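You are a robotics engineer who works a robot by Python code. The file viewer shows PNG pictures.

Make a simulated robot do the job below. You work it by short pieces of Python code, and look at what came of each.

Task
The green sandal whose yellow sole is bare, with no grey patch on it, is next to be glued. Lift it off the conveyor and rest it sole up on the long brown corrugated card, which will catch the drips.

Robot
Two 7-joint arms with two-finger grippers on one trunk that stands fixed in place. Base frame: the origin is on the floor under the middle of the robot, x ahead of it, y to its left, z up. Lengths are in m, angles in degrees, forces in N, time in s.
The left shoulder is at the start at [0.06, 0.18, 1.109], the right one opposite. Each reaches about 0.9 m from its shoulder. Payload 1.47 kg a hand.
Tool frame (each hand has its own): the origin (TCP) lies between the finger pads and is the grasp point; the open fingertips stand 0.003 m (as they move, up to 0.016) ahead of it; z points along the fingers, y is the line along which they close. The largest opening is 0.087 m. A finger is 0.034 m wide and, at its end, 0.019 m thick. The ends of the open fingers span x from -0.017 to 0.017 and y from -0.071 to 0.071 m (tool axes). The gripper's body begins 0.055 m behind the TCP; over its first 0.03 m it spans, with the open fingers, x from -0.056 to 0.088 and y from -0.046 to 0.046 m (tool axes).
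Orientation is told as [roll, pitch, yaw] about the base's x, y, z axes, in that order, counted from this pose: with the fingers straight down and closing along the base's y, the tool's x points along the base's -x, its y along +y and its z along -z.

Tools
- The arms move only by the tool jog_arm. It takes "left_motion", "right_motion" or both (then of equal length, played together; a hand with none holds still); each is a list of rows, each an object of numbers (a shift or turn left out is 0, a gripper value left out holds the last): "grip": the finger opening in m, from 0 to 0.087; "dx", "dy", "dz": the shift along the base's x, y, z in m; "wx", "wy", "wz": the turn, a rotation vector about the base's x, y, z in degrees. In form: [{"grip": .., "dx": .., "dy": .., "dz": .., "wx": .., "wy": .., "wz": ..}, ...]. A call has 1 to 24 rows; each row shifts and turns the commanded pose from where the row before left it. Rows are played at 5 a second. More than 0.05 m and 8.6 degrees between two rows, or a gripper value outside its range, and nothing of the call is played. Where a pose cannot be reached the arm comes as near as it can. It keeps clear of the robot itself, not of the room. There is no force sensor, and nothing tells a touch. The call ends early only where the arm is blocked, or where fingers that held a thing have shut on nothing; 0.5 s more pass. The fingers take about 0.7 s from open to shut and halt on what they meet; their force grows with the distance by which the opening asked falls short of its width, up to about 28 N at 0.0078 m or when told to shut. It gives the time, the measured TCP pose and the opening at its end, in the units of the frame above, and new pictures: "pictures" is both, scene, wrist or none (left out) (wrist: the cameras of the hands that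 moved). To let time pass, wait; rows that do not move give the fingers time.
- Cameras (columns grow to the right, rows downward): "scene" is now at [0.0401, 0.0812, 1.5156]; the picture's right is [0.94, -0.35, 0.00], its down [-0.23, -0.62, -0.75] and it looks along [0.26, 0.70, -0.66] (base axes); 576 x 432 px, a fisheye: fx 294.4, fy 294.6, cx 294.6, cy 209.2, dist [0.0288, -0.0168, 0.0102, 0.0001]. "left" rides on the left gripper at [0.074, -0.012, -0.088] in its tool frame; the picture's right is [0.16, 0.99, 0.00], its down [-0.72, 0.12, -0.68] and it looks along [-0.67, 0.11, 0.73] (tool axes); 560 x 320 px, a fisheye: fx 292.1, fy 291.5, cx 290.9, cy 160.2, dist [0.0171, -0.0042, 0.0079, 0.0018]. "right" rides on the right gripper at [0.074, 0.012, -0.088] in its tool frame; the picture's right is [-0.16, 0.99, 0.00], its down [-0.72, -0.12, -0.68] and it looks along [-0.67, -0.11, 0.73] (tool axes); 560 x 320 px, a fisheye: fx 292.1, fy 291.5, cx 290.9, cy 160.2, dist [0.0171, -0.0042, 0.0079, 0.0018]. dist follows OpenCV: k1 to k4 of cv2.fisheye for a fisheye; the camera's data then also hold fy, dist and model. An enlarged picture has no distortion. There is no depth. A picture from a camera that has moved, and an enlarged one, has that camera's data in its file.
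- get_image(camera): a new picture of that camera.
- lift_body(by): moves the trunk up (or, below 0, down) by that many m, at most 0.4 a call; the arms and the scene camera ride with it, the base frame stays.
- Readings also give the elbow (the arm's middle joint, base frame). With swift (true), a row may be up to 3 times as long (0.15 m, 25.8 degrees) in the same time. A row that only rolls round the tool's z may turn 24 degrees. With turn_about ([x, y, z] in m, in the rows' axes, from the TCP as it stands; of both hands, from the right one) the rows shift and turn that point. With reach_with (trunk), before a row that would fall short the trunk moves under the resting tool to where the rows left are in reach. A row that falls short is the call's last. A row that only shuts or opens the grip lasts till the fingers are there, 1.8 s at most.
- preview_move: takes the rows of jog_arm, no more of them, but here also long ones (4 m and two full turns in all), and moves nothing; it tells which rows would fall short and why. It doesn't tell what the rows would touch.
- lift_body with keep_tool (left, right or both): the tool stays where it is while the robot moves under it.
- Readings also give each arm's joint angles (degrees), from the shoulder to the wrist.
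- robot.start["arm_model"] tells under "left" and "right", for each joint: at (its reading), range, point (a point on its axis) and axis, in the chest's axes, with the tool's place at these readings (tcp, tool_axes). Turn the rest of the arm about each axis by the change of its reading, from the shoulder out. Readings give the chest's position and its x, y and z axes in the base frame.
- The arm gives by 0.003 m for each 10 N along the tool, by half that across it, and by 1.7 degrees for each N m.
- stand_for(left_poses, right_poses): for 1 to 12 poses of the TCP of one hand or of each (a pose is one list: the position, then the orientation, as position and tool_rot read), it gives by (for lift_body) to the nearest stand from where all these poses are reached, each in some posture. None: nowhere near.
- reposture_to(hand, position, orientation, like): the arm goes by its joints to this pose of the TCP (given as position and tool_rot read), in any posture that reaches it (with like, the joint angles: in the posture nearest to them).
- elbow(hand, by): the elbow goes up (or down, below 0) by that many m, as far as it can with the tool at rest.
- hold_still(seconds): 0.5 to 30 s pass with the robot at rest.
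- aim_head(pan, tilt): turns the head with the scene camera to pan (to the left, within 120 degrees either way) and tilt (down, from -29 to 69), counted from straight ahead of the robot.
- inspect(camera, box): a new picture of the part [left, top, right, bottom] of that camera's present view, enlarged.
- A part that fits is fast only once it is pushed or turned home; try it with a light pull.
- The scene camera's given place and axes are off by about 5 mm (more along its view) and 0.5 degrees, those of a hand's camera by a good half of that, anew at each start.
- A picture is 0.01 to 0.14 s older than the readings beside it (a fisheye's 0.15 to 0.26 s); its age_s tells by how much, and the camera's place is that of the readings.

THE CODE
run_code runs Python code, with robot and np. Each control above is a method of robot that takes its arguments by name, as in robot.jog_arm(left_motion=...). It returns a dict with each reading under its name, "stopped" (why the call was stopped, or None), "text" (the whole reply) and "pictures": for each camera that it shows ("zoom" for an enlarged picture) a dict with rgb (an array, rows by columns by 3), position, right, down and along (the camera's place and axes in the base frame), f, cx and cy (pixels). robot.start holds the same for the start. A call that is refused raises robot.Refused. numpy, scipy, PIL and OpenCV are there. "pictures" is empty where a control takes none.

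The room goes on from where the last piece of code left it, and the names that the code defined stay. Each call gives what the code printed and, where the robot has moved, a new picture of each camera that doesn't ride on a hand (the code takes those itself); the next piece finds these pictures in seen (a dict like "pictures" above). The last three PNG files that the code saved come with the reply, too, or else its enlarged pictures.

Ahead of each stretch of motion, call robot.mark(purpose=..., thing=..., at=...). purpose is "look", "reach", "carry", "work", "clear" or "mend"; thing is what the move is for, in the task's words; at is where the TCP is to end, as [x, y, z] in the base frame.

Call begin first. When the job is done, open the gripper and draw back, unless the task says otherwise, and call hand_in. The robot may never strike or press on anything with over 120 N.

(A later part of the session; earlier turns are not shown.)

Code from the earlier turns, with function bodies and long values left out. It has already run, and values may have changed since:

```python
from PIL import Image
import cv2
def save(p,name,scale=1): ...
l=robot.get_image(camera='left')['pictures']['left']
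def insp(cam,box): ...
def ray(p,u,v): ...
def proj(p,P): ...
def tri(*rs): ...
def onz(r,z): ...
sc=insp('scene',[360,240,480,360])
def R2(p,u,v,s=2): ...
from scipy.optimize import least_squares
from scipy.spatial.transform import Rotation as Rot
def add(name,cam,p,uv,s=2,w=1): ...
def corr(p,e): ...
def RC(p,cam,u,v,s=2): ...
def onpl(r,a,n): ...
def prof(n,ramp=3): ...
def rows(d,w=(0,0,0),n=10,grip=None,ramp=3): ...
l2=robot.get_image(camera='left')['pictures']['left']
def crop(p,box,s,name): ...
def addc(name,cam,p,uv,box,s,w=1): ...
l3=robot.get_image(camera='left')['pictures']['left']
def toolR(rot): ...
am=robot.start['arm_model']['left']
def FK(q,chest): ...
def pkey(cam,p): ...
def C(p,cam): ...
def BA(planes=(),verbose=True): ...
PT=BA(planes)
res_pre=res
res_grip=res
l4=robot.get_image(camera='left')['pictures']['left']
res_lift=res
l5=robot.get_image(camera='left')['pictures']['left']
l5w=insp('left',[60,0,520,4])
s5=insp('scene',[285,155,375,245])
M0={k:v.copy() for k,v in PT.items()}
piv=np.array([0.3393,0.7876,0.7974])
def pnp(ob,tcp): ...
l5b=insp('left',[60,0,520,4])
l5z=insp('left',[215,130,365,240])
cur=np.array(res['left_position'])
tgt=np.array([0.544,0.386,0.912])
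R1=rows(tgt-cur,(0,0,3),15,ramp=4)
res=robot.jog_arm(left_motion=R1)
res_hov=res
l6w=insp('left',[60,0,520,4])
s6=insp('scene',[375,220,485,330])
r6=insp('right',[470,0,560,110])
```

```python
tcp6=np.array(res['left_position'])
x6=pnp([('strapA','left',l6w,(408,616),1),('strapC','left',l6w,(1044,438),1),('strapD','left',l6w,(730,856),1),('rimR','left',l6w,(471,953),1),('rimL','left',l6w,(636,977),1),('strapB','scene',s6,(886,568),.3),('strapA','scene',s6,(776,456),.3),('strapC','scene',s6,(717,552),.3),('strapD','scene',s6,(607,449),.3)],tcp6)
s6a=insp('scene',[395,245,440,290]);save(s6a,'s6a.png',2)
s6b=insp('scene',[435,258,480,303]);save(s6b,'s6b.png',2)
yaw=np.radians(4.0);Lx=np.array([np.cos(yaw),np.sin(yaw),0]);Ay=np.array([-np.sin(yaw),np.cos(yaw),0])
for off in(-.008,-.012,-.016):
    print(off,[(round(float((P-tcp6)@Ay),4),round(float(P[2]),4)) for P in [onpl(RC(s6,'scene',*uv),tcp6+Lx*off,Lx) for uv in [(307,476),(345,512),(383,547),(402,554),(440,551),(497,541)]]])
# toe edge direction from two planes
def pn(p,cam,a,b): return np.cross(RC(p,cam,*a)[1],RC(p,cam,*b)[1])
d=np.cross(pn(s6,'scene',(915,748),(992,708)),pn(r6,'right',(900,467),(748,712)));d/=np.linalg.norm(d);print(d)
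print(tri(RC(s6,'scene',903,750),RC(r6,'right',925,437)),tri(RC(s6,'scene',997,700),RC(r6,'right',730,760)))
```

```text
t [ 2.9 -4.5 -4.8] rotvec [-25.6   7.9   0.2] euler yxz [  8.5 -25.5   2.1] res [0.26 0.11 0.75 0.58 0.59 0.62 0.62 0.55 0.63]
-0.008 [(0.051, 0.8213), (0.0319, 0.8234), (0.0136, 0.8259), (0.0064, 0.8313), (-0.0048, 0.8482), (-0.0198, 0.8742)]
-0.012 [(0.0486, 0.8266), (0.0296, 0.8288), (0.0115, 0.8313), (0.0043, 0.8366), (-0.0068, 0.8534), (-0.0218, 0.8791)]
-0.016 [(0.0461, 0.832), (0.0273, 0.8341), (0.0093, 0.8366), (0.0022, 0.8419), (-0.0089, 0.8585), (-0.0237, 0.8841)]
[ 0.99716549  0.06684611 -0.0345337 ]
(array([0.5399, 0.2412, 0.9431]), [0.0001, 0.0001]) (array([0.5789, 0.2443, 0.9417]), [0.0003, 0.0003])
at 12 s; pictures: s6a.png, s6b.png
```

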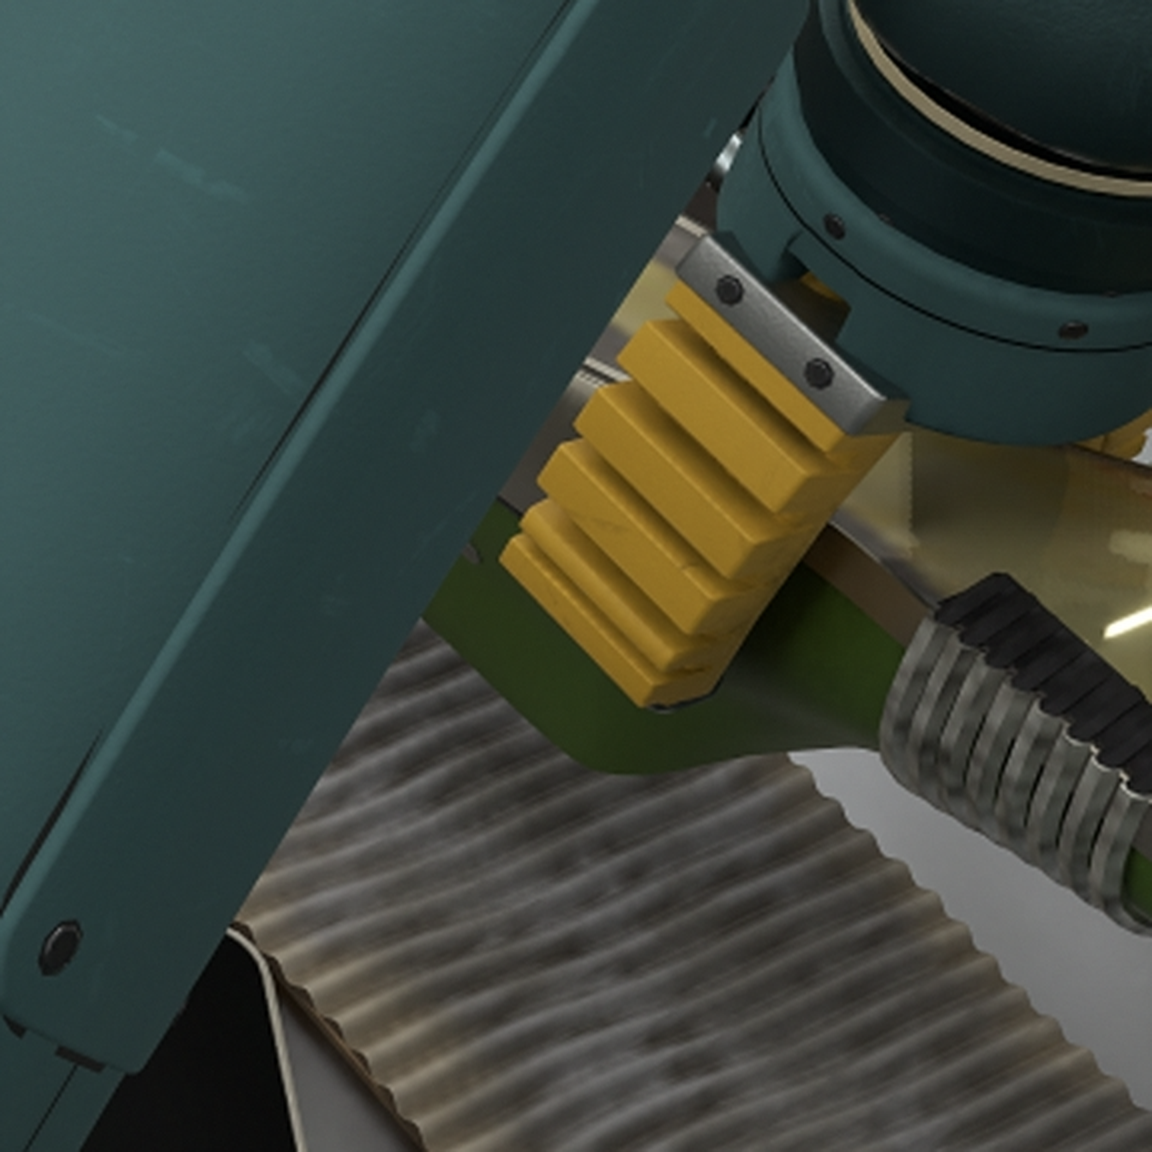

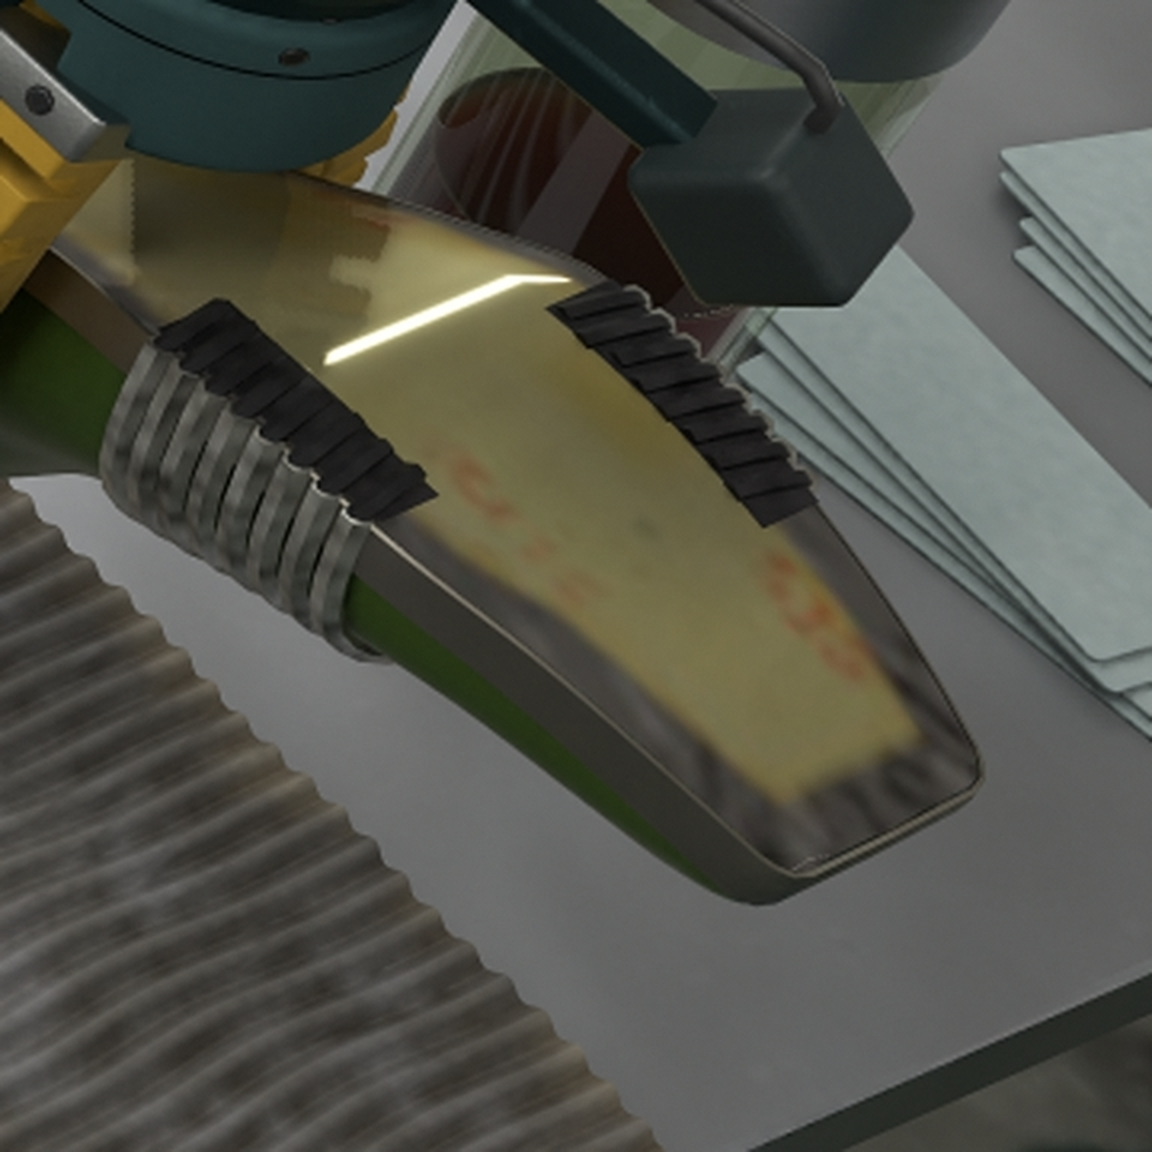

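```python
def camB(p): return np.stack([p['right'],p['down'],p['along']],1)
Rc=Rot.from_euler('z',90,degrees=True);cmd={'l':Rot.identity(),'l2':Rc}
for k in prof(5,2): Rc=Rot.from_rotvec(np.radians([0,-8.5*k,1.5*k]))*Rc
cmd['l3']=Rc;cmd['l4']=Rc
Rc=Rot.from_euler('y',8.5,degrees=True)*Rc;cmd['l5']=Rc
Rc=Rot.from_euler('z',3,degrees=True)*Rc;cmd['l6']=Rc
qs={'l':am['at'],'l2':[56.4, 48.8, -17.2, 49.2, 5.3, 64.8, 22.6],'l3':res_pre['left_joint angles'],'l4':res_grip['left_joint angles'],'l5':res_lift['left_joint angles'],'l6':res_hov['left_joint angles']}
for nm,p_ in [('l',l),('l2',l2),('l3',l3),('l4',l4),('l5',l5),('l6',l6w)]:
    Rm=Rot.from_matrix(camB(p_)@camB(l).T)
    Rf=Rot.from_matrix(FK(qs[nm],[0,0,0])[1]@np.array(am['tool_axes']))
    print(nm,'cam-cmd',np.degrees((Rm*cmd[nm].inv()).as_rotvec()).round(3),'fk-cmd',np.degrees((Rf*cmd[nm].inv()).as_rotvec()).round(3))
print(res_hov['left_joint angles'],res_hov['left_tool_rot'])
R6=Rot.from_rotvec(x6[3:])
for n in ['toeL','toeR','strapB','strapC','strapA','strapD','rimL','rimR','pL1','pR1','pL4','pR4','endL','endR']:
    P=R6.apply(M0[n]-piv)+x6[:3];print(n,round(P@Lx,4),round(P@Ay,4),round(P[2]+tcp6[2],4))
o3=insp('scene',[150,280,182,322]);save(o3,'o3.png',2)
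o4=insp('scene',[18,300,52,340]);
def savebr(p,name,s=2,g=.6):
    a=(255*(p['rgb']/255.)**g).astype(np.uint8);im=Image.fromarray(a);im.resize((im.width*s,im.height*s),Image.LANCZOS).save(name)
savebr(o3,'o3.png');savebr(o4,'o4.png');savebr(s6a,'s6a.png')
```

```text
l cam-cmd [-0. -0. -0.] fk-cmd [0. 0. 0.]
l2 cam-cmd [-0.038 -0.087  0.006] fk-cmd [ 0.004 -0.009 -0.097]
l3 cam-cmd [-0.146 -0.173 -0.198] fk-cmd [ 0.001 -0.094 -0.114]
l4 cam-cmd [-0.028 -0.073 -0.132] fk-cmd [ 0.018  0.174 -0.165]
l5 cam-cmd [-0.155 -0.204  0.011] fk-cmd [-0.052 -0.133  0.025]
l6 cam-cmd [-0.204 -0.324 -0.177] fk-cmd [-0.062 -0.166 -0.108]
[4.4, 39.6, -24.7, 96.0, -4.7, 39.0, 75.0] [-0.2, 0.0, 94.3]
toeL -0.0148 -0.1453 0.9458
toeR 0.0287 -0.1453 0.935
strapB 0.0254 -0.1047 0.9501
strapC -0.0172 -0.0814 0.9533
strapA 0.0271 -0.0627 0.9509
strapD -0.013 -0.0391 0.9476
rimL -0.0155 0.0106 0.9271
rimR 0.0217 0.0109 0.9262
pL1 -0.0069 0.0637 0.91
pR1 0.0174 0.0632 0.9118
pL4 -0.0046 0.0763 0.9078
pR4 0.0149 0.076 0.908
endL -0.0011 0.0936 0.9028
endR 0.0111 0.0927 0.9048
at 12 s; pictures: o3.png, o4.png, s6a.png
```

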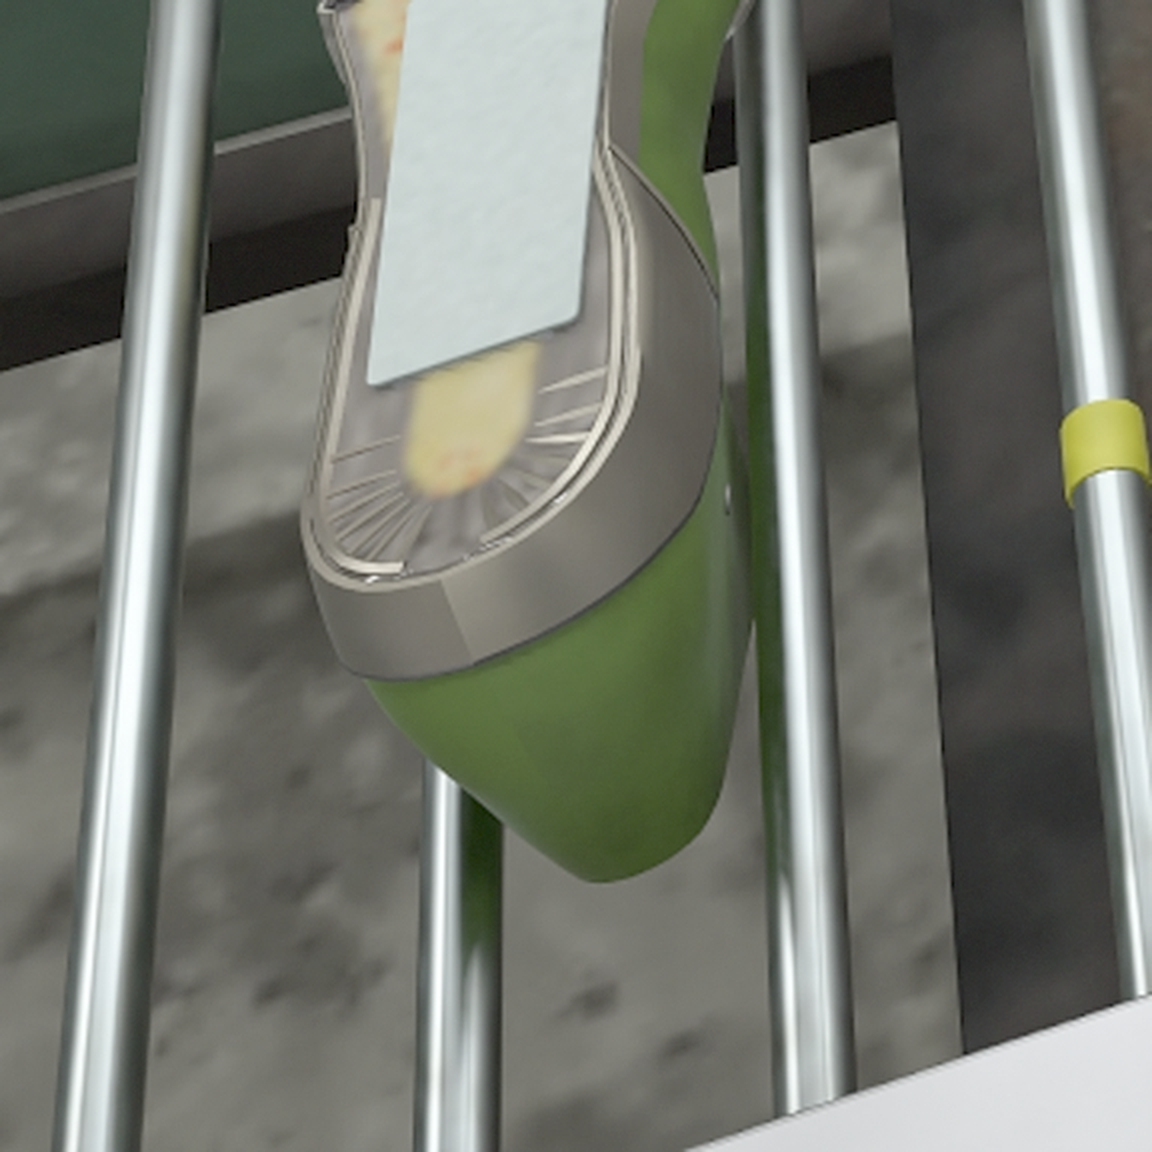

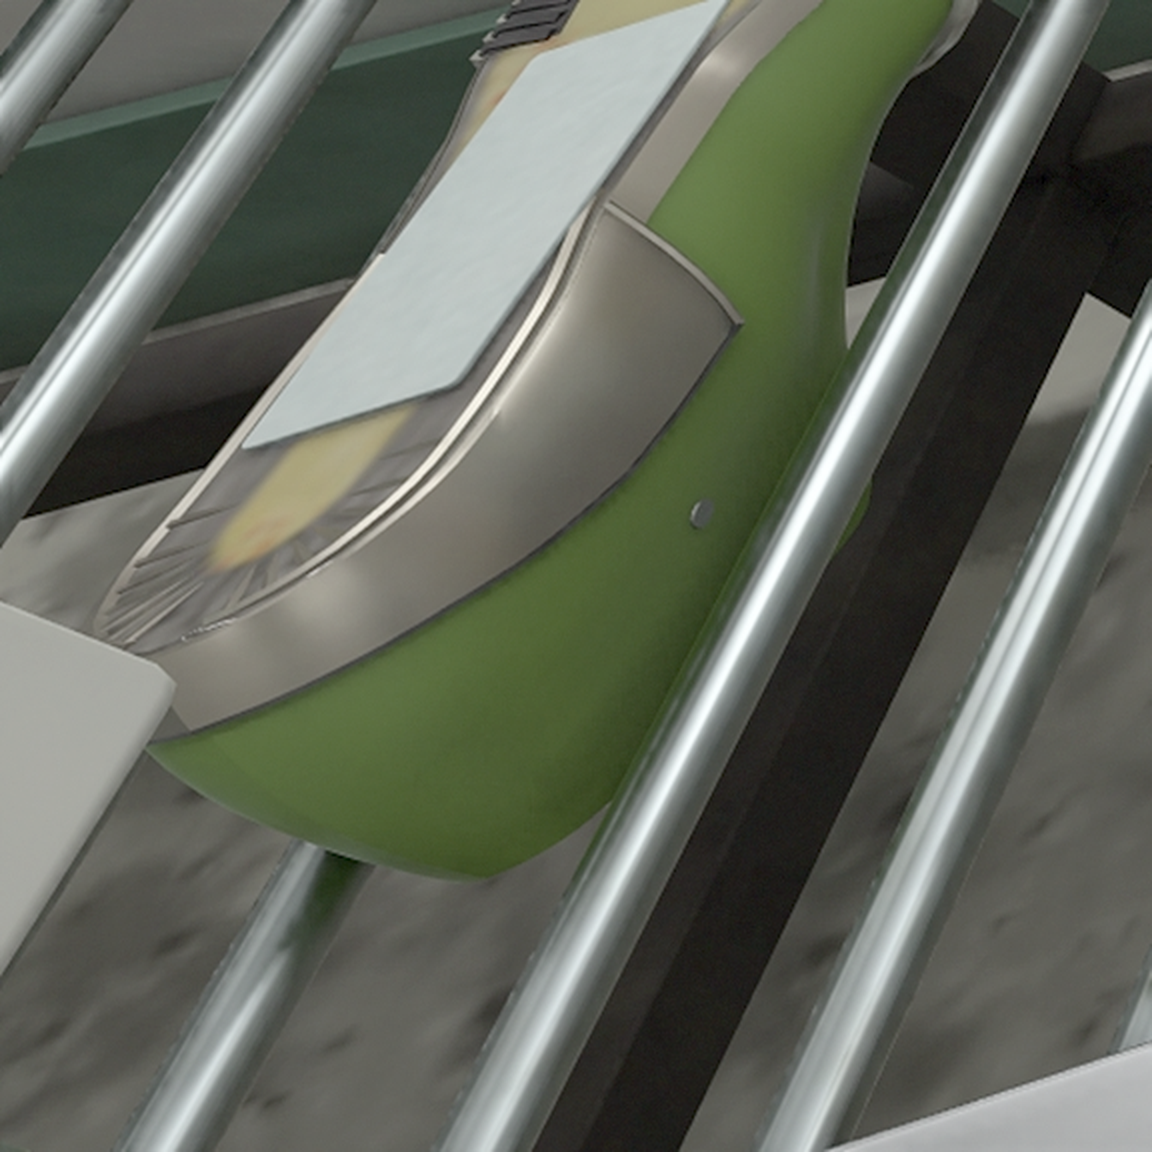

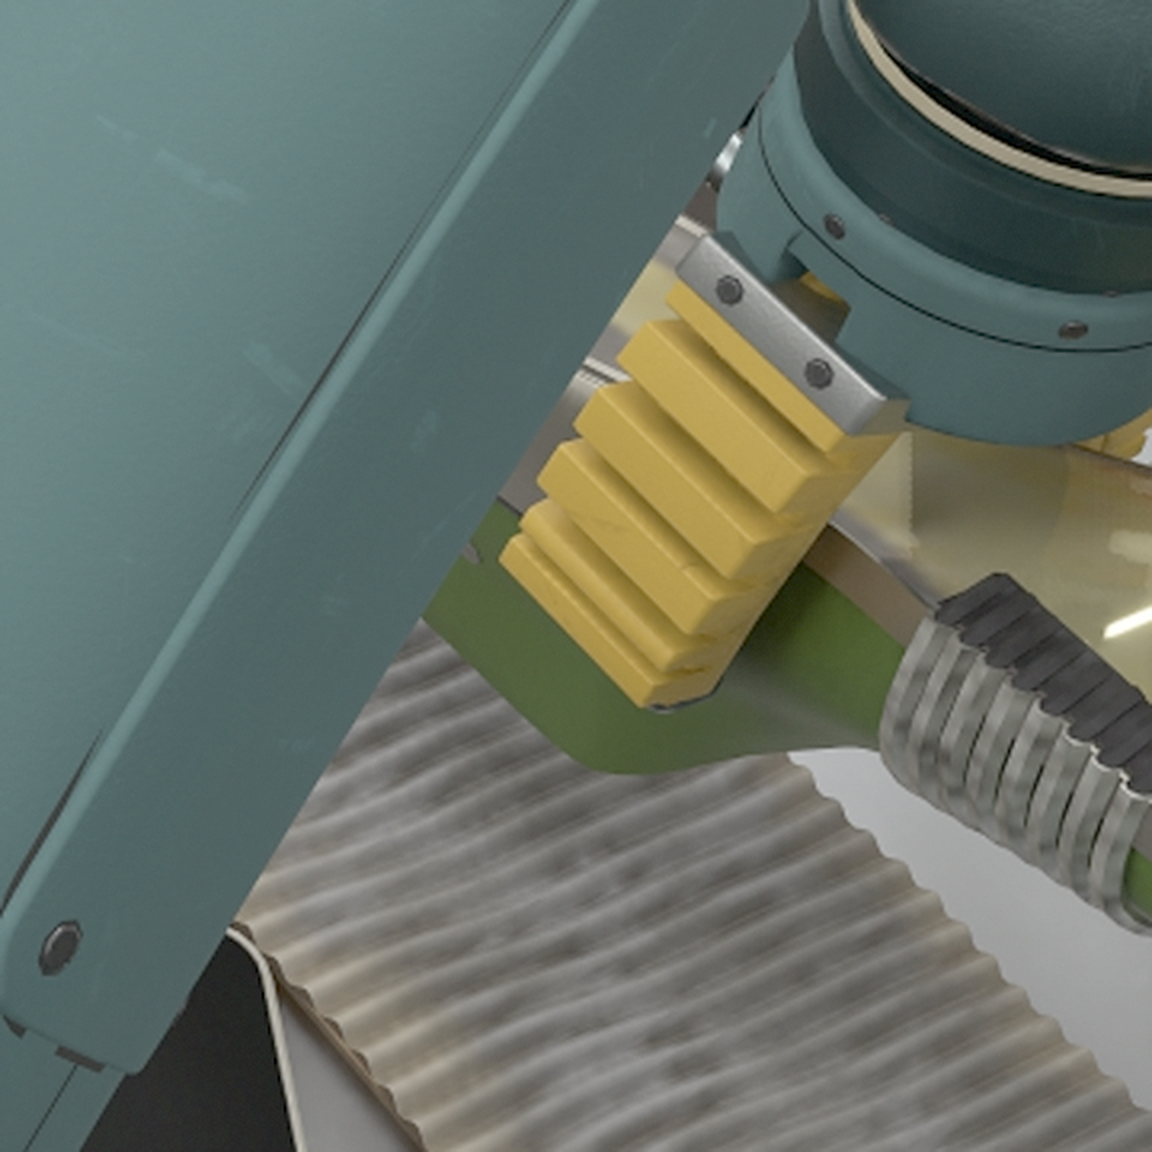

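```python
robot.mark(purpose='carry',thing='green sandal with the bare yellow sole',at=[0.538,0.427,0.868])
R1=rows((0,0,-.039),(0,0,0),9,ramp=3)
for r_,k in zip(R1,prof(6,2)): r_['dx']=-.005*k;r_['dy']=.042*k;r_['wy']=-1.5*k
res=robot.jog_arm(left_motion=R1)
print(res['text'])
res7=res
l7w=insp('left',[60,0,520,4]);save(l7w,'l7w.png',2)
s7=insp('scene',[375,220,485,330]);savebr(s7,'s7.png')
```

```text
time_s: 14.1
left_position: [0.5378, 0.4261, 0.8716]
left_tool_rot: [-1.5, 0.0, 94.5]
left_finger_gap: 0.0592
left_joint angles: [11.7, 43.1, -22.9, 93.5, -3.1, 34.9, 69.2]
left_elbow: [0.3249, 0.3282, 1.3122]
right_position: [0.538, 0.0096, 1.0525]
right_tool_rot: [-0.1, -0.1, 0.0]
right_finger_gap: 0.0868
right_joint angles: [-28.0, 38.2, -4.0, 94.4, -18.7, 57.4, 36.1]
right_elbow: [0.2867, -0.1594, 1.3955]
left joints allow a turn about the tool's z of: [280.0, -150.0]
trunk travel left (down, up): [-0.108, 0.122]
chest position: [0.0308, 0.001, 1.1072]
chest axes: [[1.0, 0.0, -0.0002], [0.0, 1.0, -0.0001], [0.0002, 0.0001, 1.0]]
head pan, tilt: [69.7, 41.5]
at 14 s; pictures: scene, l7w.png, s7.png
```

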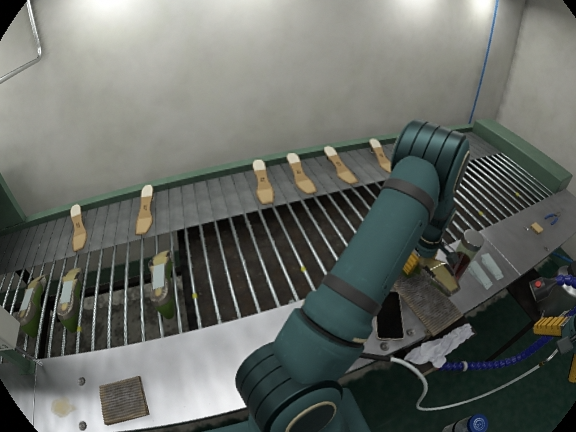

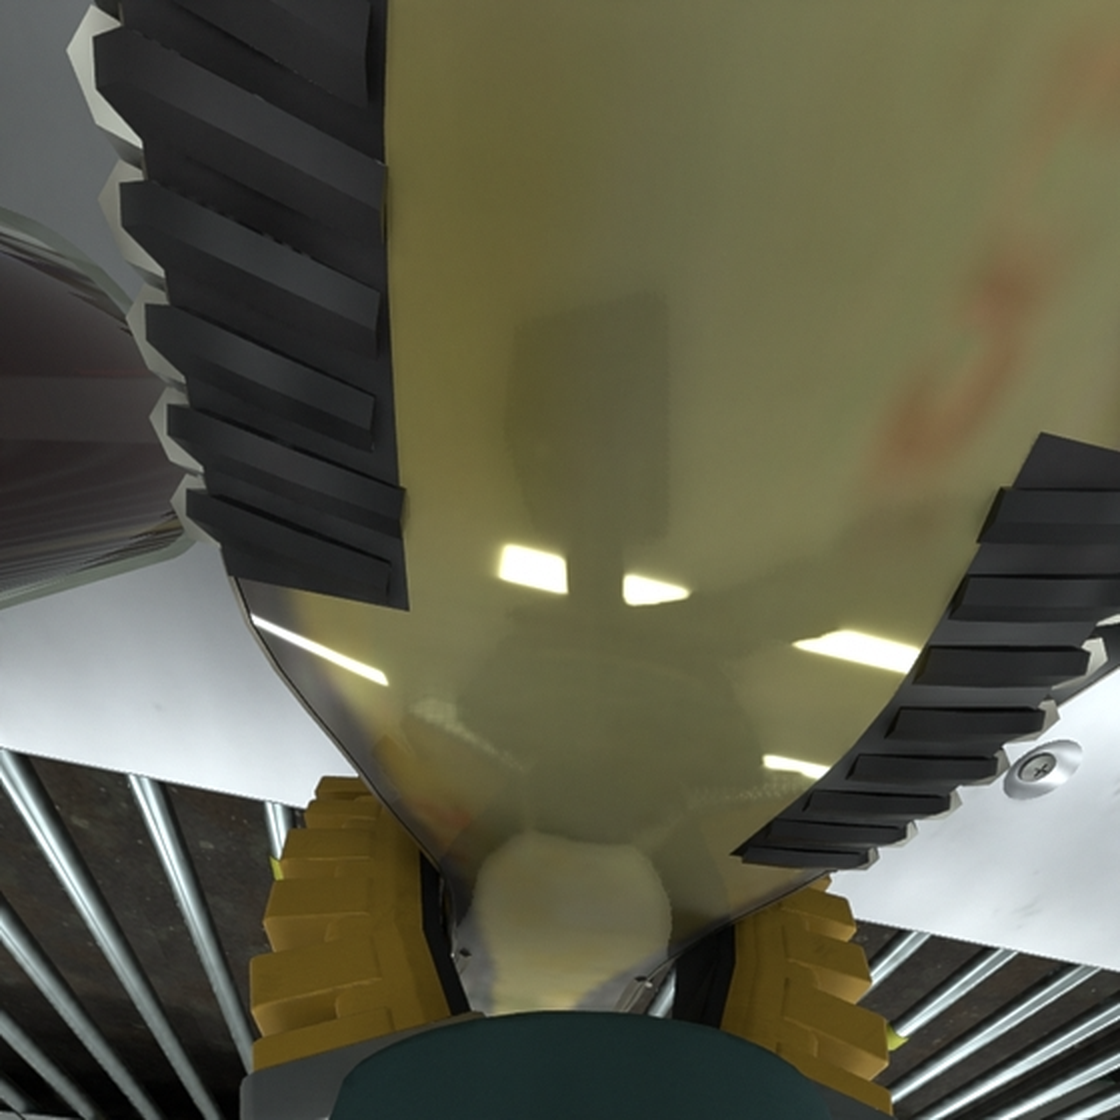

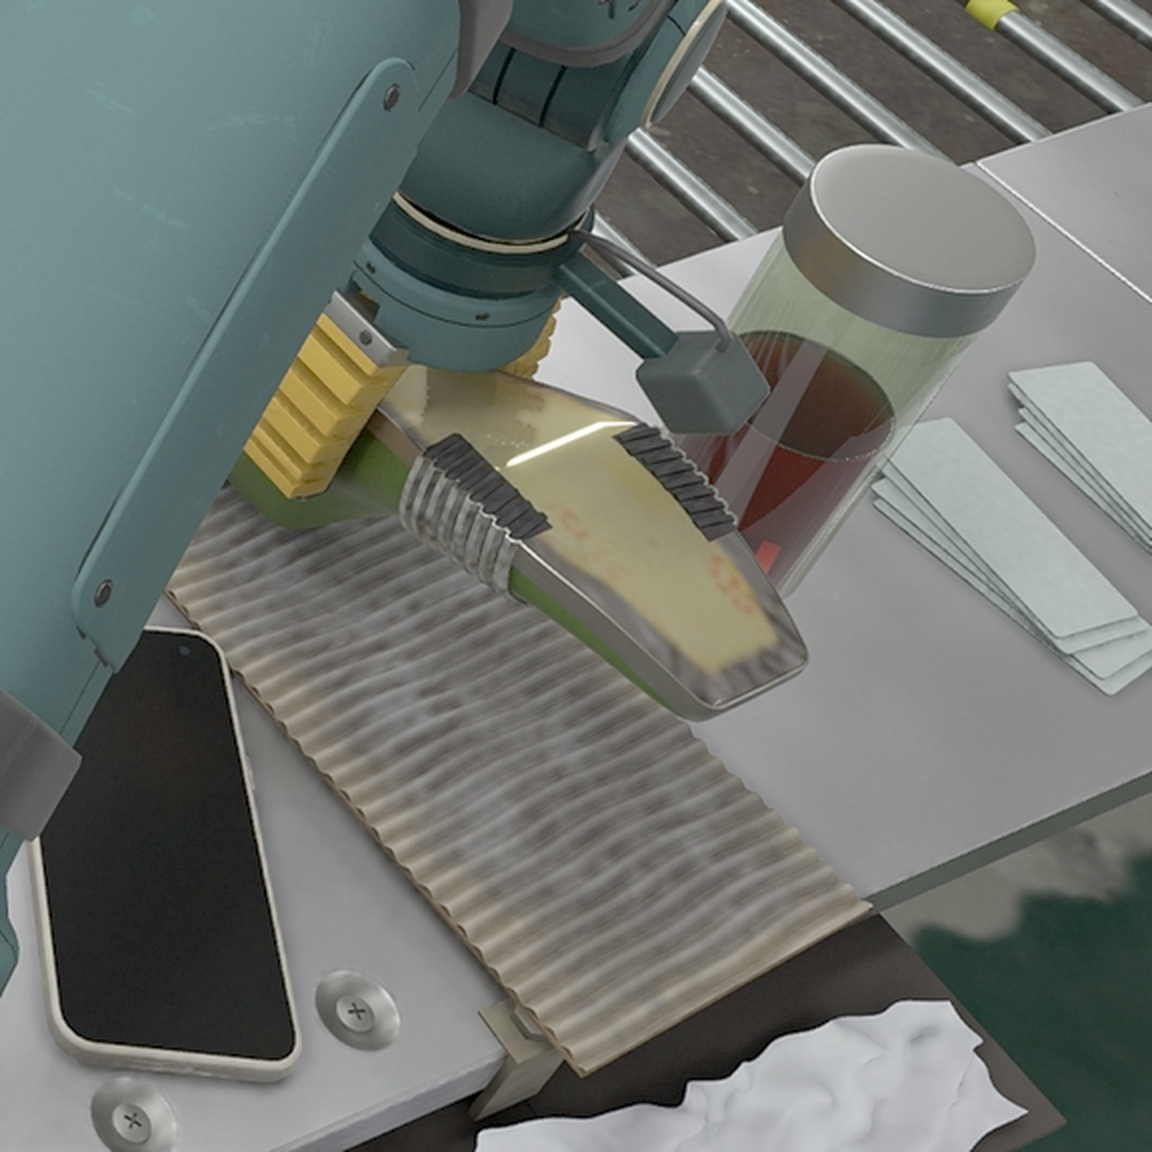

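```python
def track(p0,p1,uv,h=14,sr=60):
    u,v=int(uv[0]/2),int(uv[1]/2)
    g0=cv2.cvtColor(p0['rgb'],cv2.COLOR_RGB2GRAY).astype(np.float32);g1=cv2.cvtColor(p1['rgb'],cv2.COLOR_RGB2GRAY).astype(np.float32)
    T=g0[v-h:v+h+1,u-h:u+h+1];u0=max(0,u-h-sr);v0=max(0,v-h-sr)
    m=cv2.matchTemplate(g1[v0:v+h+sr+1,u0:u+h+sr+1],T,cv2.TM_CCOEFF_NORMED)
    j,i=np.unravel_index(m.argmax(),m.shape);di=dj=0
    if 0<i<m.shape[1]-1 and 0<j<m.shape[0]-1:
        di=.5*(m[j,i-1]-m[j,i+1])/(m[j,i-1]-2*m[j,i]+m[j,i+1]);dj=.5*(m[j-1,i]-m[j+1,i])/(m[j-1,i]-2*m[j,i]+m[j+1,i])
    return (round(float(uv[0]+2*(u0+i+di+h-u)),1),round(float(uv[1]+2*(v0+j+dj+h-v)),1),round(float(m.max()),2))
def report(lw,s_):
    print(' hand',[track(l6w,lw,uv) for uv in [(408,616),(1044,438),(730,856),(468,953),(640,977)]])
    print(' scene sandal',[track(s7,s_,uv) for uv in [(552,527),(708,541),(806,662),(706,712)]])
    print(' card',[track(s6,s_,uv,sr=15) for uv in [(865,914),(582,1075),(357,1011)]])
report(l7w,s7)
res=robot.jog_arm(left_motion=[dict(dz=-.001),dict(dz=-.001)])
print(res['left_position'],res['left_tool_rot'],res['left_finger_gap'],res['stopped'])
l8w=insp('left',[60,0,520,4]);s8=insp('scene',[375,220,485,330])
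report(l8w,s8)
s8a=insp('scene',[388,250,428,290]);savebr(s8a,'s8a.png')
```

```text
hand [(407.9, 610.5, 1.0), (1042.6, 431.6, 0.99), (729.8, 853.7, 0.99), (468.1, 953.2, 0.99), (661.6, 919.4, 0.71)]
 scene sandal [(552.0, 527.0, 1.0), (707.9, 541.0, 1.0), (806.0, 662.0, 1.0), (706.0, 712.0, 1.0)]
 card [(863.8, 911.0, 0.86), (581.8, 1074.6, 0.99), (357.1, 1010.9, 0.99)]
[0.5391, 0.4264, 0.8696] [-1.7, -0.1, 94.4] 0.0592 None
 hand [(408.1, 608.2, 1.0), (1041.8, 428.7, 0.99), (730.3, 852.5, 0.99), (468.0, 953.2, 0.99), (661.6, 918.7, 0.71)]
 scene sandal [(551.4, 529.2, 0.98), (706.6, 541.2, 0.99), (805.5, 662.4, 0.98), (704.6, 713.5, 0.95)]
 card [(863.9, 911.0, 0.86), (581.8, 1074.5, 0.99), (357.1, 1010.9, 0.99)]
at 15 s; pictures: scene, s8a.png
```

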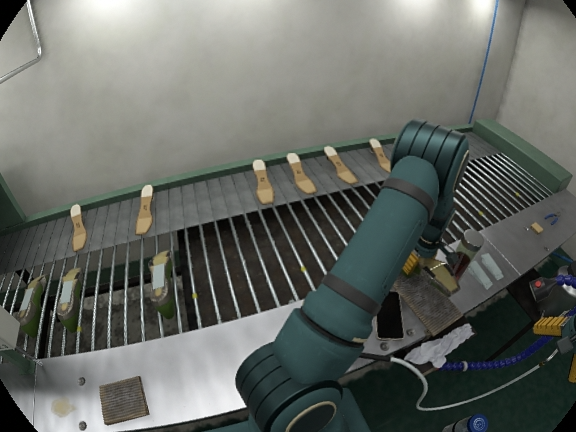

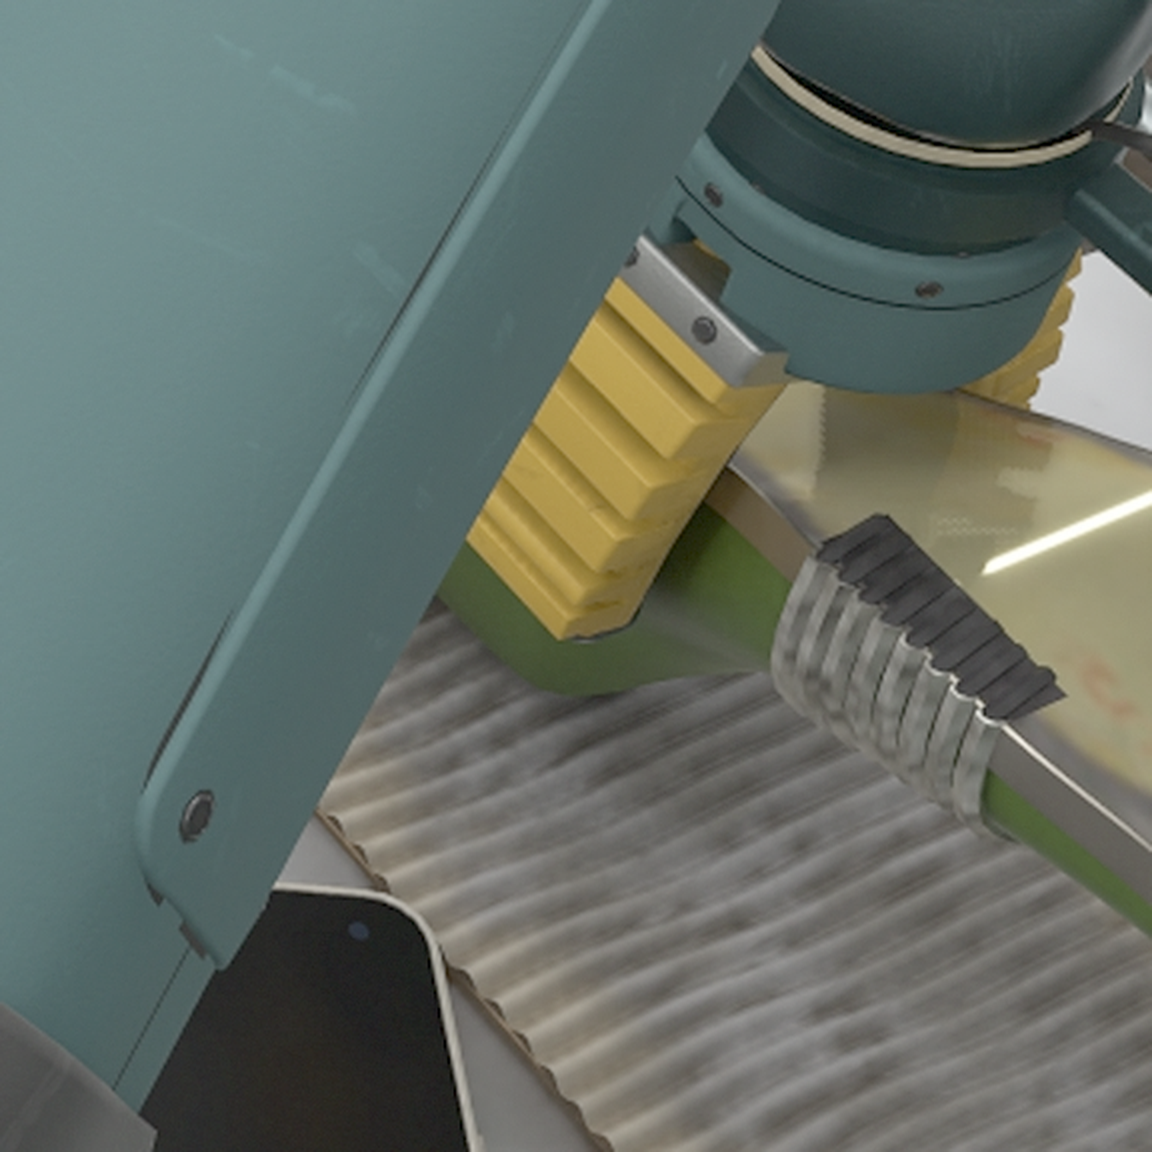

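```python
res=robot.jog_arm(left_motion=[dict(grip=.064,dz=.001),dict(grip=.064)])
print(res['left_position'],res['left_tool_rot'],res['left_finger_gap'],res['stopped'],res['time_s'])
l9w=insp('left',[60,0,520,4]);s9=insp('scene',[375,220,485,330])
report(l9w,s9)
save(l9w,'l9w.png',2);savebr(s9,'s9.png')
```

```text
[0.5385, 0.4263, 0.8719] [-1.7, -0.1, 94.4] 0.0656 None 15.3
 hand [(344.3, 594.4, 0.74), (1090.0, 358.0, 0.76), (620.4, 889.9, 0.53), (538.0, 833.0, 0.87), (624.2, 860.6, 0.7)]
 scene sandal [(658.8, 626.6, 0.68), (664.1, 566.9, 0.88), (800.0, 579.7, 0.76), (604.3, 728.7, 0.6)]
 card [(863.0, 910.3, 0.85), (581.4, 1074.1, 0.98), (357.2, 1010.8, 0.98)]
at 16 s; pictures: scene, l9w.png, s9.png
```

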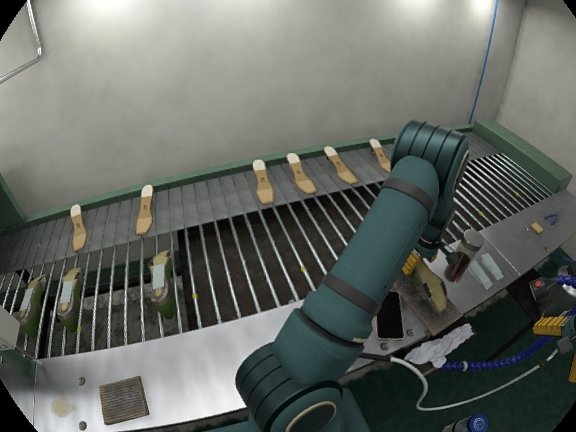

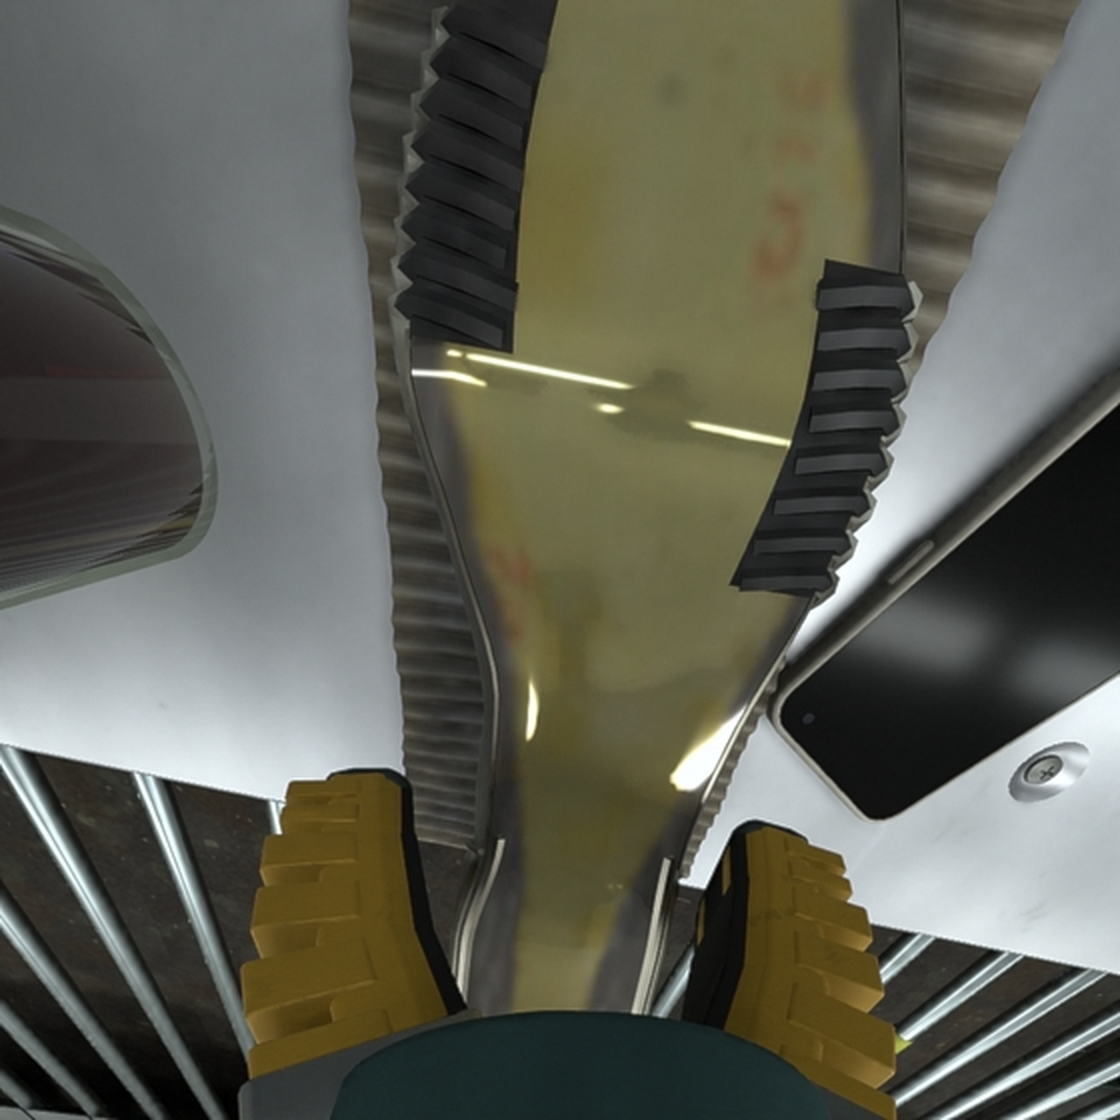

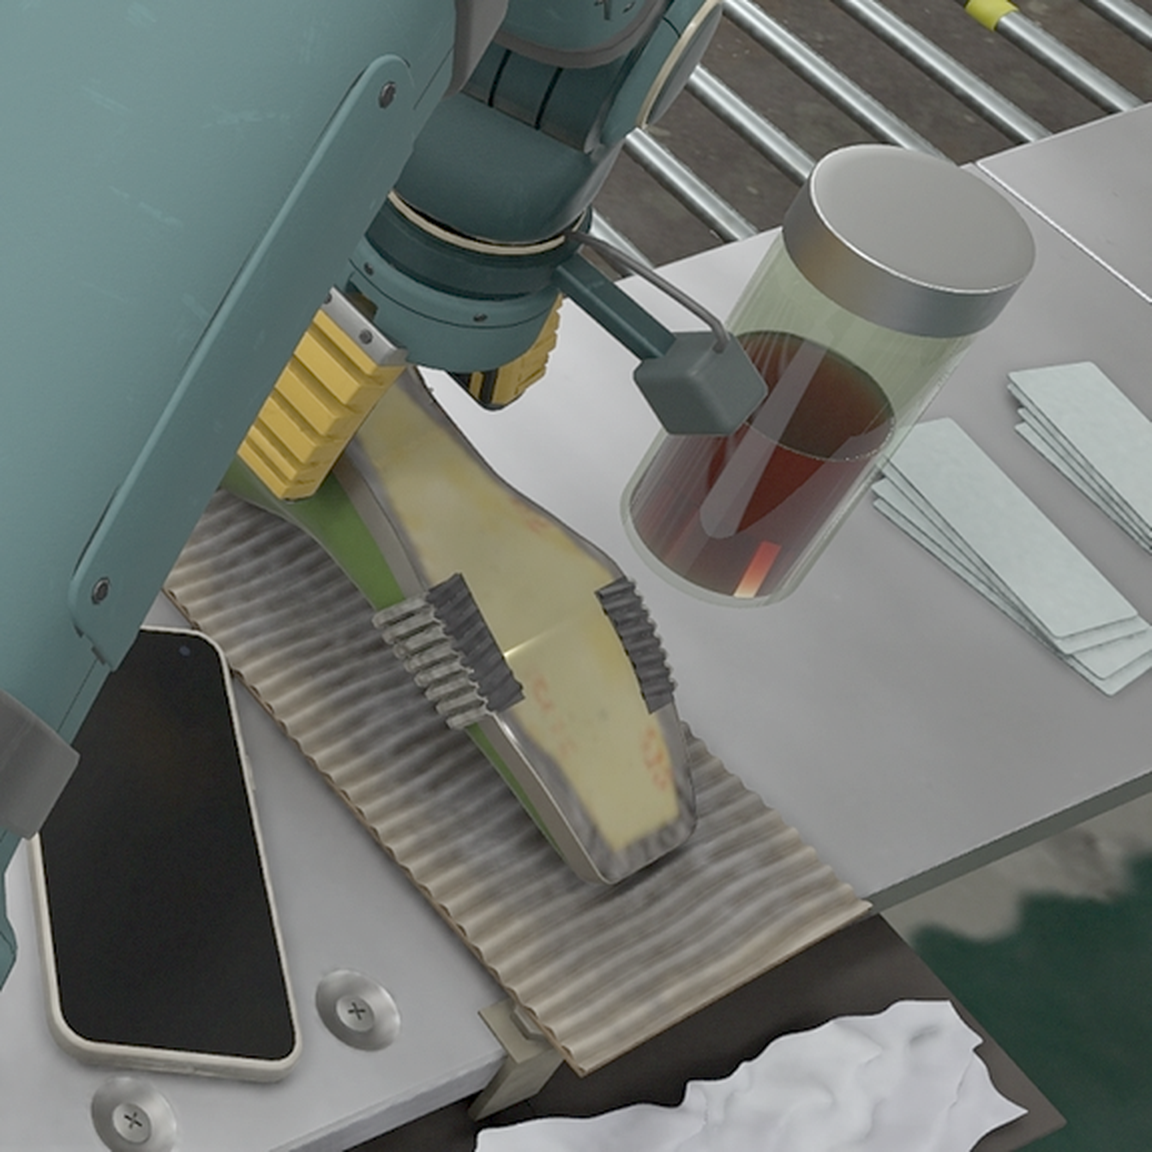

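```python
tcp9=np.array(res['left_position'])
# add toe corners (stereo at hover) and crown points to the model
def toM(P): return R6.inv().apply(np.array(P)-tcp6-x6[:3])+piv
M0['toeL']=toM([0.5399,0.2412,0.9431]);M0['toeR']=toM([0.5789,0.2443,0.9417])
M0['crownF']=toM(tcp6+Lx*.005+Ay*.013+[0,0,-.0865])
latM=R6.inv().apply(Rot.from_euler('y',1.5,degrees=True).apply(Lx))
x9=pnp([('strapA','left',l9w,(513,353),1),('strapC','left',l9w,(825,259),1),('strapD','left',l9w,(730,585),1),('rimR','left',l9w,(506,840),1),('rimL','left',l9w,(664,858),1),('strapB','scene',s9,(649,713),.3),('strapA','scene',s9,(596,595),.3),('strapC','scene',s9,(524,697),.3),('strapD','scene',s9,(462,573),.3),('toeL','scene',s9,(614,880),.15),('toeR','scene',s9,(694,830),.15)],tcp9)
def show(x,tcp):
    Rm=Rot.from_rotvec(x[3:])
    for n in ['toeL','toeR','strapA','strapD','rimL','rimR','pL1','pR1','endL','endR','crownF']:
        P=Rm.apply(M0[n]-piv)+x[:3];print(n,(P+tcp).round(4),round(P@Lx,4),round(P@Ay,4))
    print('lat',Rm.apply(latM))
show(x9,tcp9)
l10w=insp('left',[60,0,520,4]);s10=insp('scene',[375,220,485,330])
print([track(l9w,l10w,uv) for uv in [(513,353),(825,259),(730,585)]])
r10=insp('right',[455,0,560,40]);savebr(r10,'r10.png')
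s10a=insp('scene',[415,282,460,327]);savebr(s10a,'s10a.png')
l10z=insp('left',[170,60,410,240]);savebr(l10z,'l10z.png')
```

```text
t [ -0.2  -8.7 -28.5] rotvec [5.8 6.3 3.6] euler yxz [6.2 6.  3.2] res [0.2  0.29 0.12 0.31 0.19 0.19 0.5  0.31 0.38 0.28 0.19]
toeL [0.536  0.279  0.8022] -0.0128 -0.1468
toeR [0.5749 0.2832 0.8035] 0.0263 -0.1453
strapA [0.5681 0.3465 0.8532] 0.0239 -0.0817
strapD [0.5259 0.365  0.8604] -0.0169 -0.0602
rimL [0.5187 0.4178 0.8688] -0.0203 -0.0071
rimR [0.5557 0.4215 0.8702] 0.0168 -0.006
pL1 [0.5221 0.4724 0.8824] -0.0131 0.0472
pR1 [0.5463 0.473  0.885 ] 0.0111 0.046
endL [0.525  0.502  0.8921] -0.0082 0.0765
endR [0.5373 0.5012 0.8941] 0.004 0.0748
crownF [0.5396 0.4756 0.7832] 0.0045 0.0491
lat [0.9949628  0.09370108 0.03562487]
[(511.6, 352.5, 0.99), (824.4, 257.9, 0.99), (728.4, 585.2, 1.0)]
at 16 s; pictures: r10.png, s10a.png, l10z.png
```

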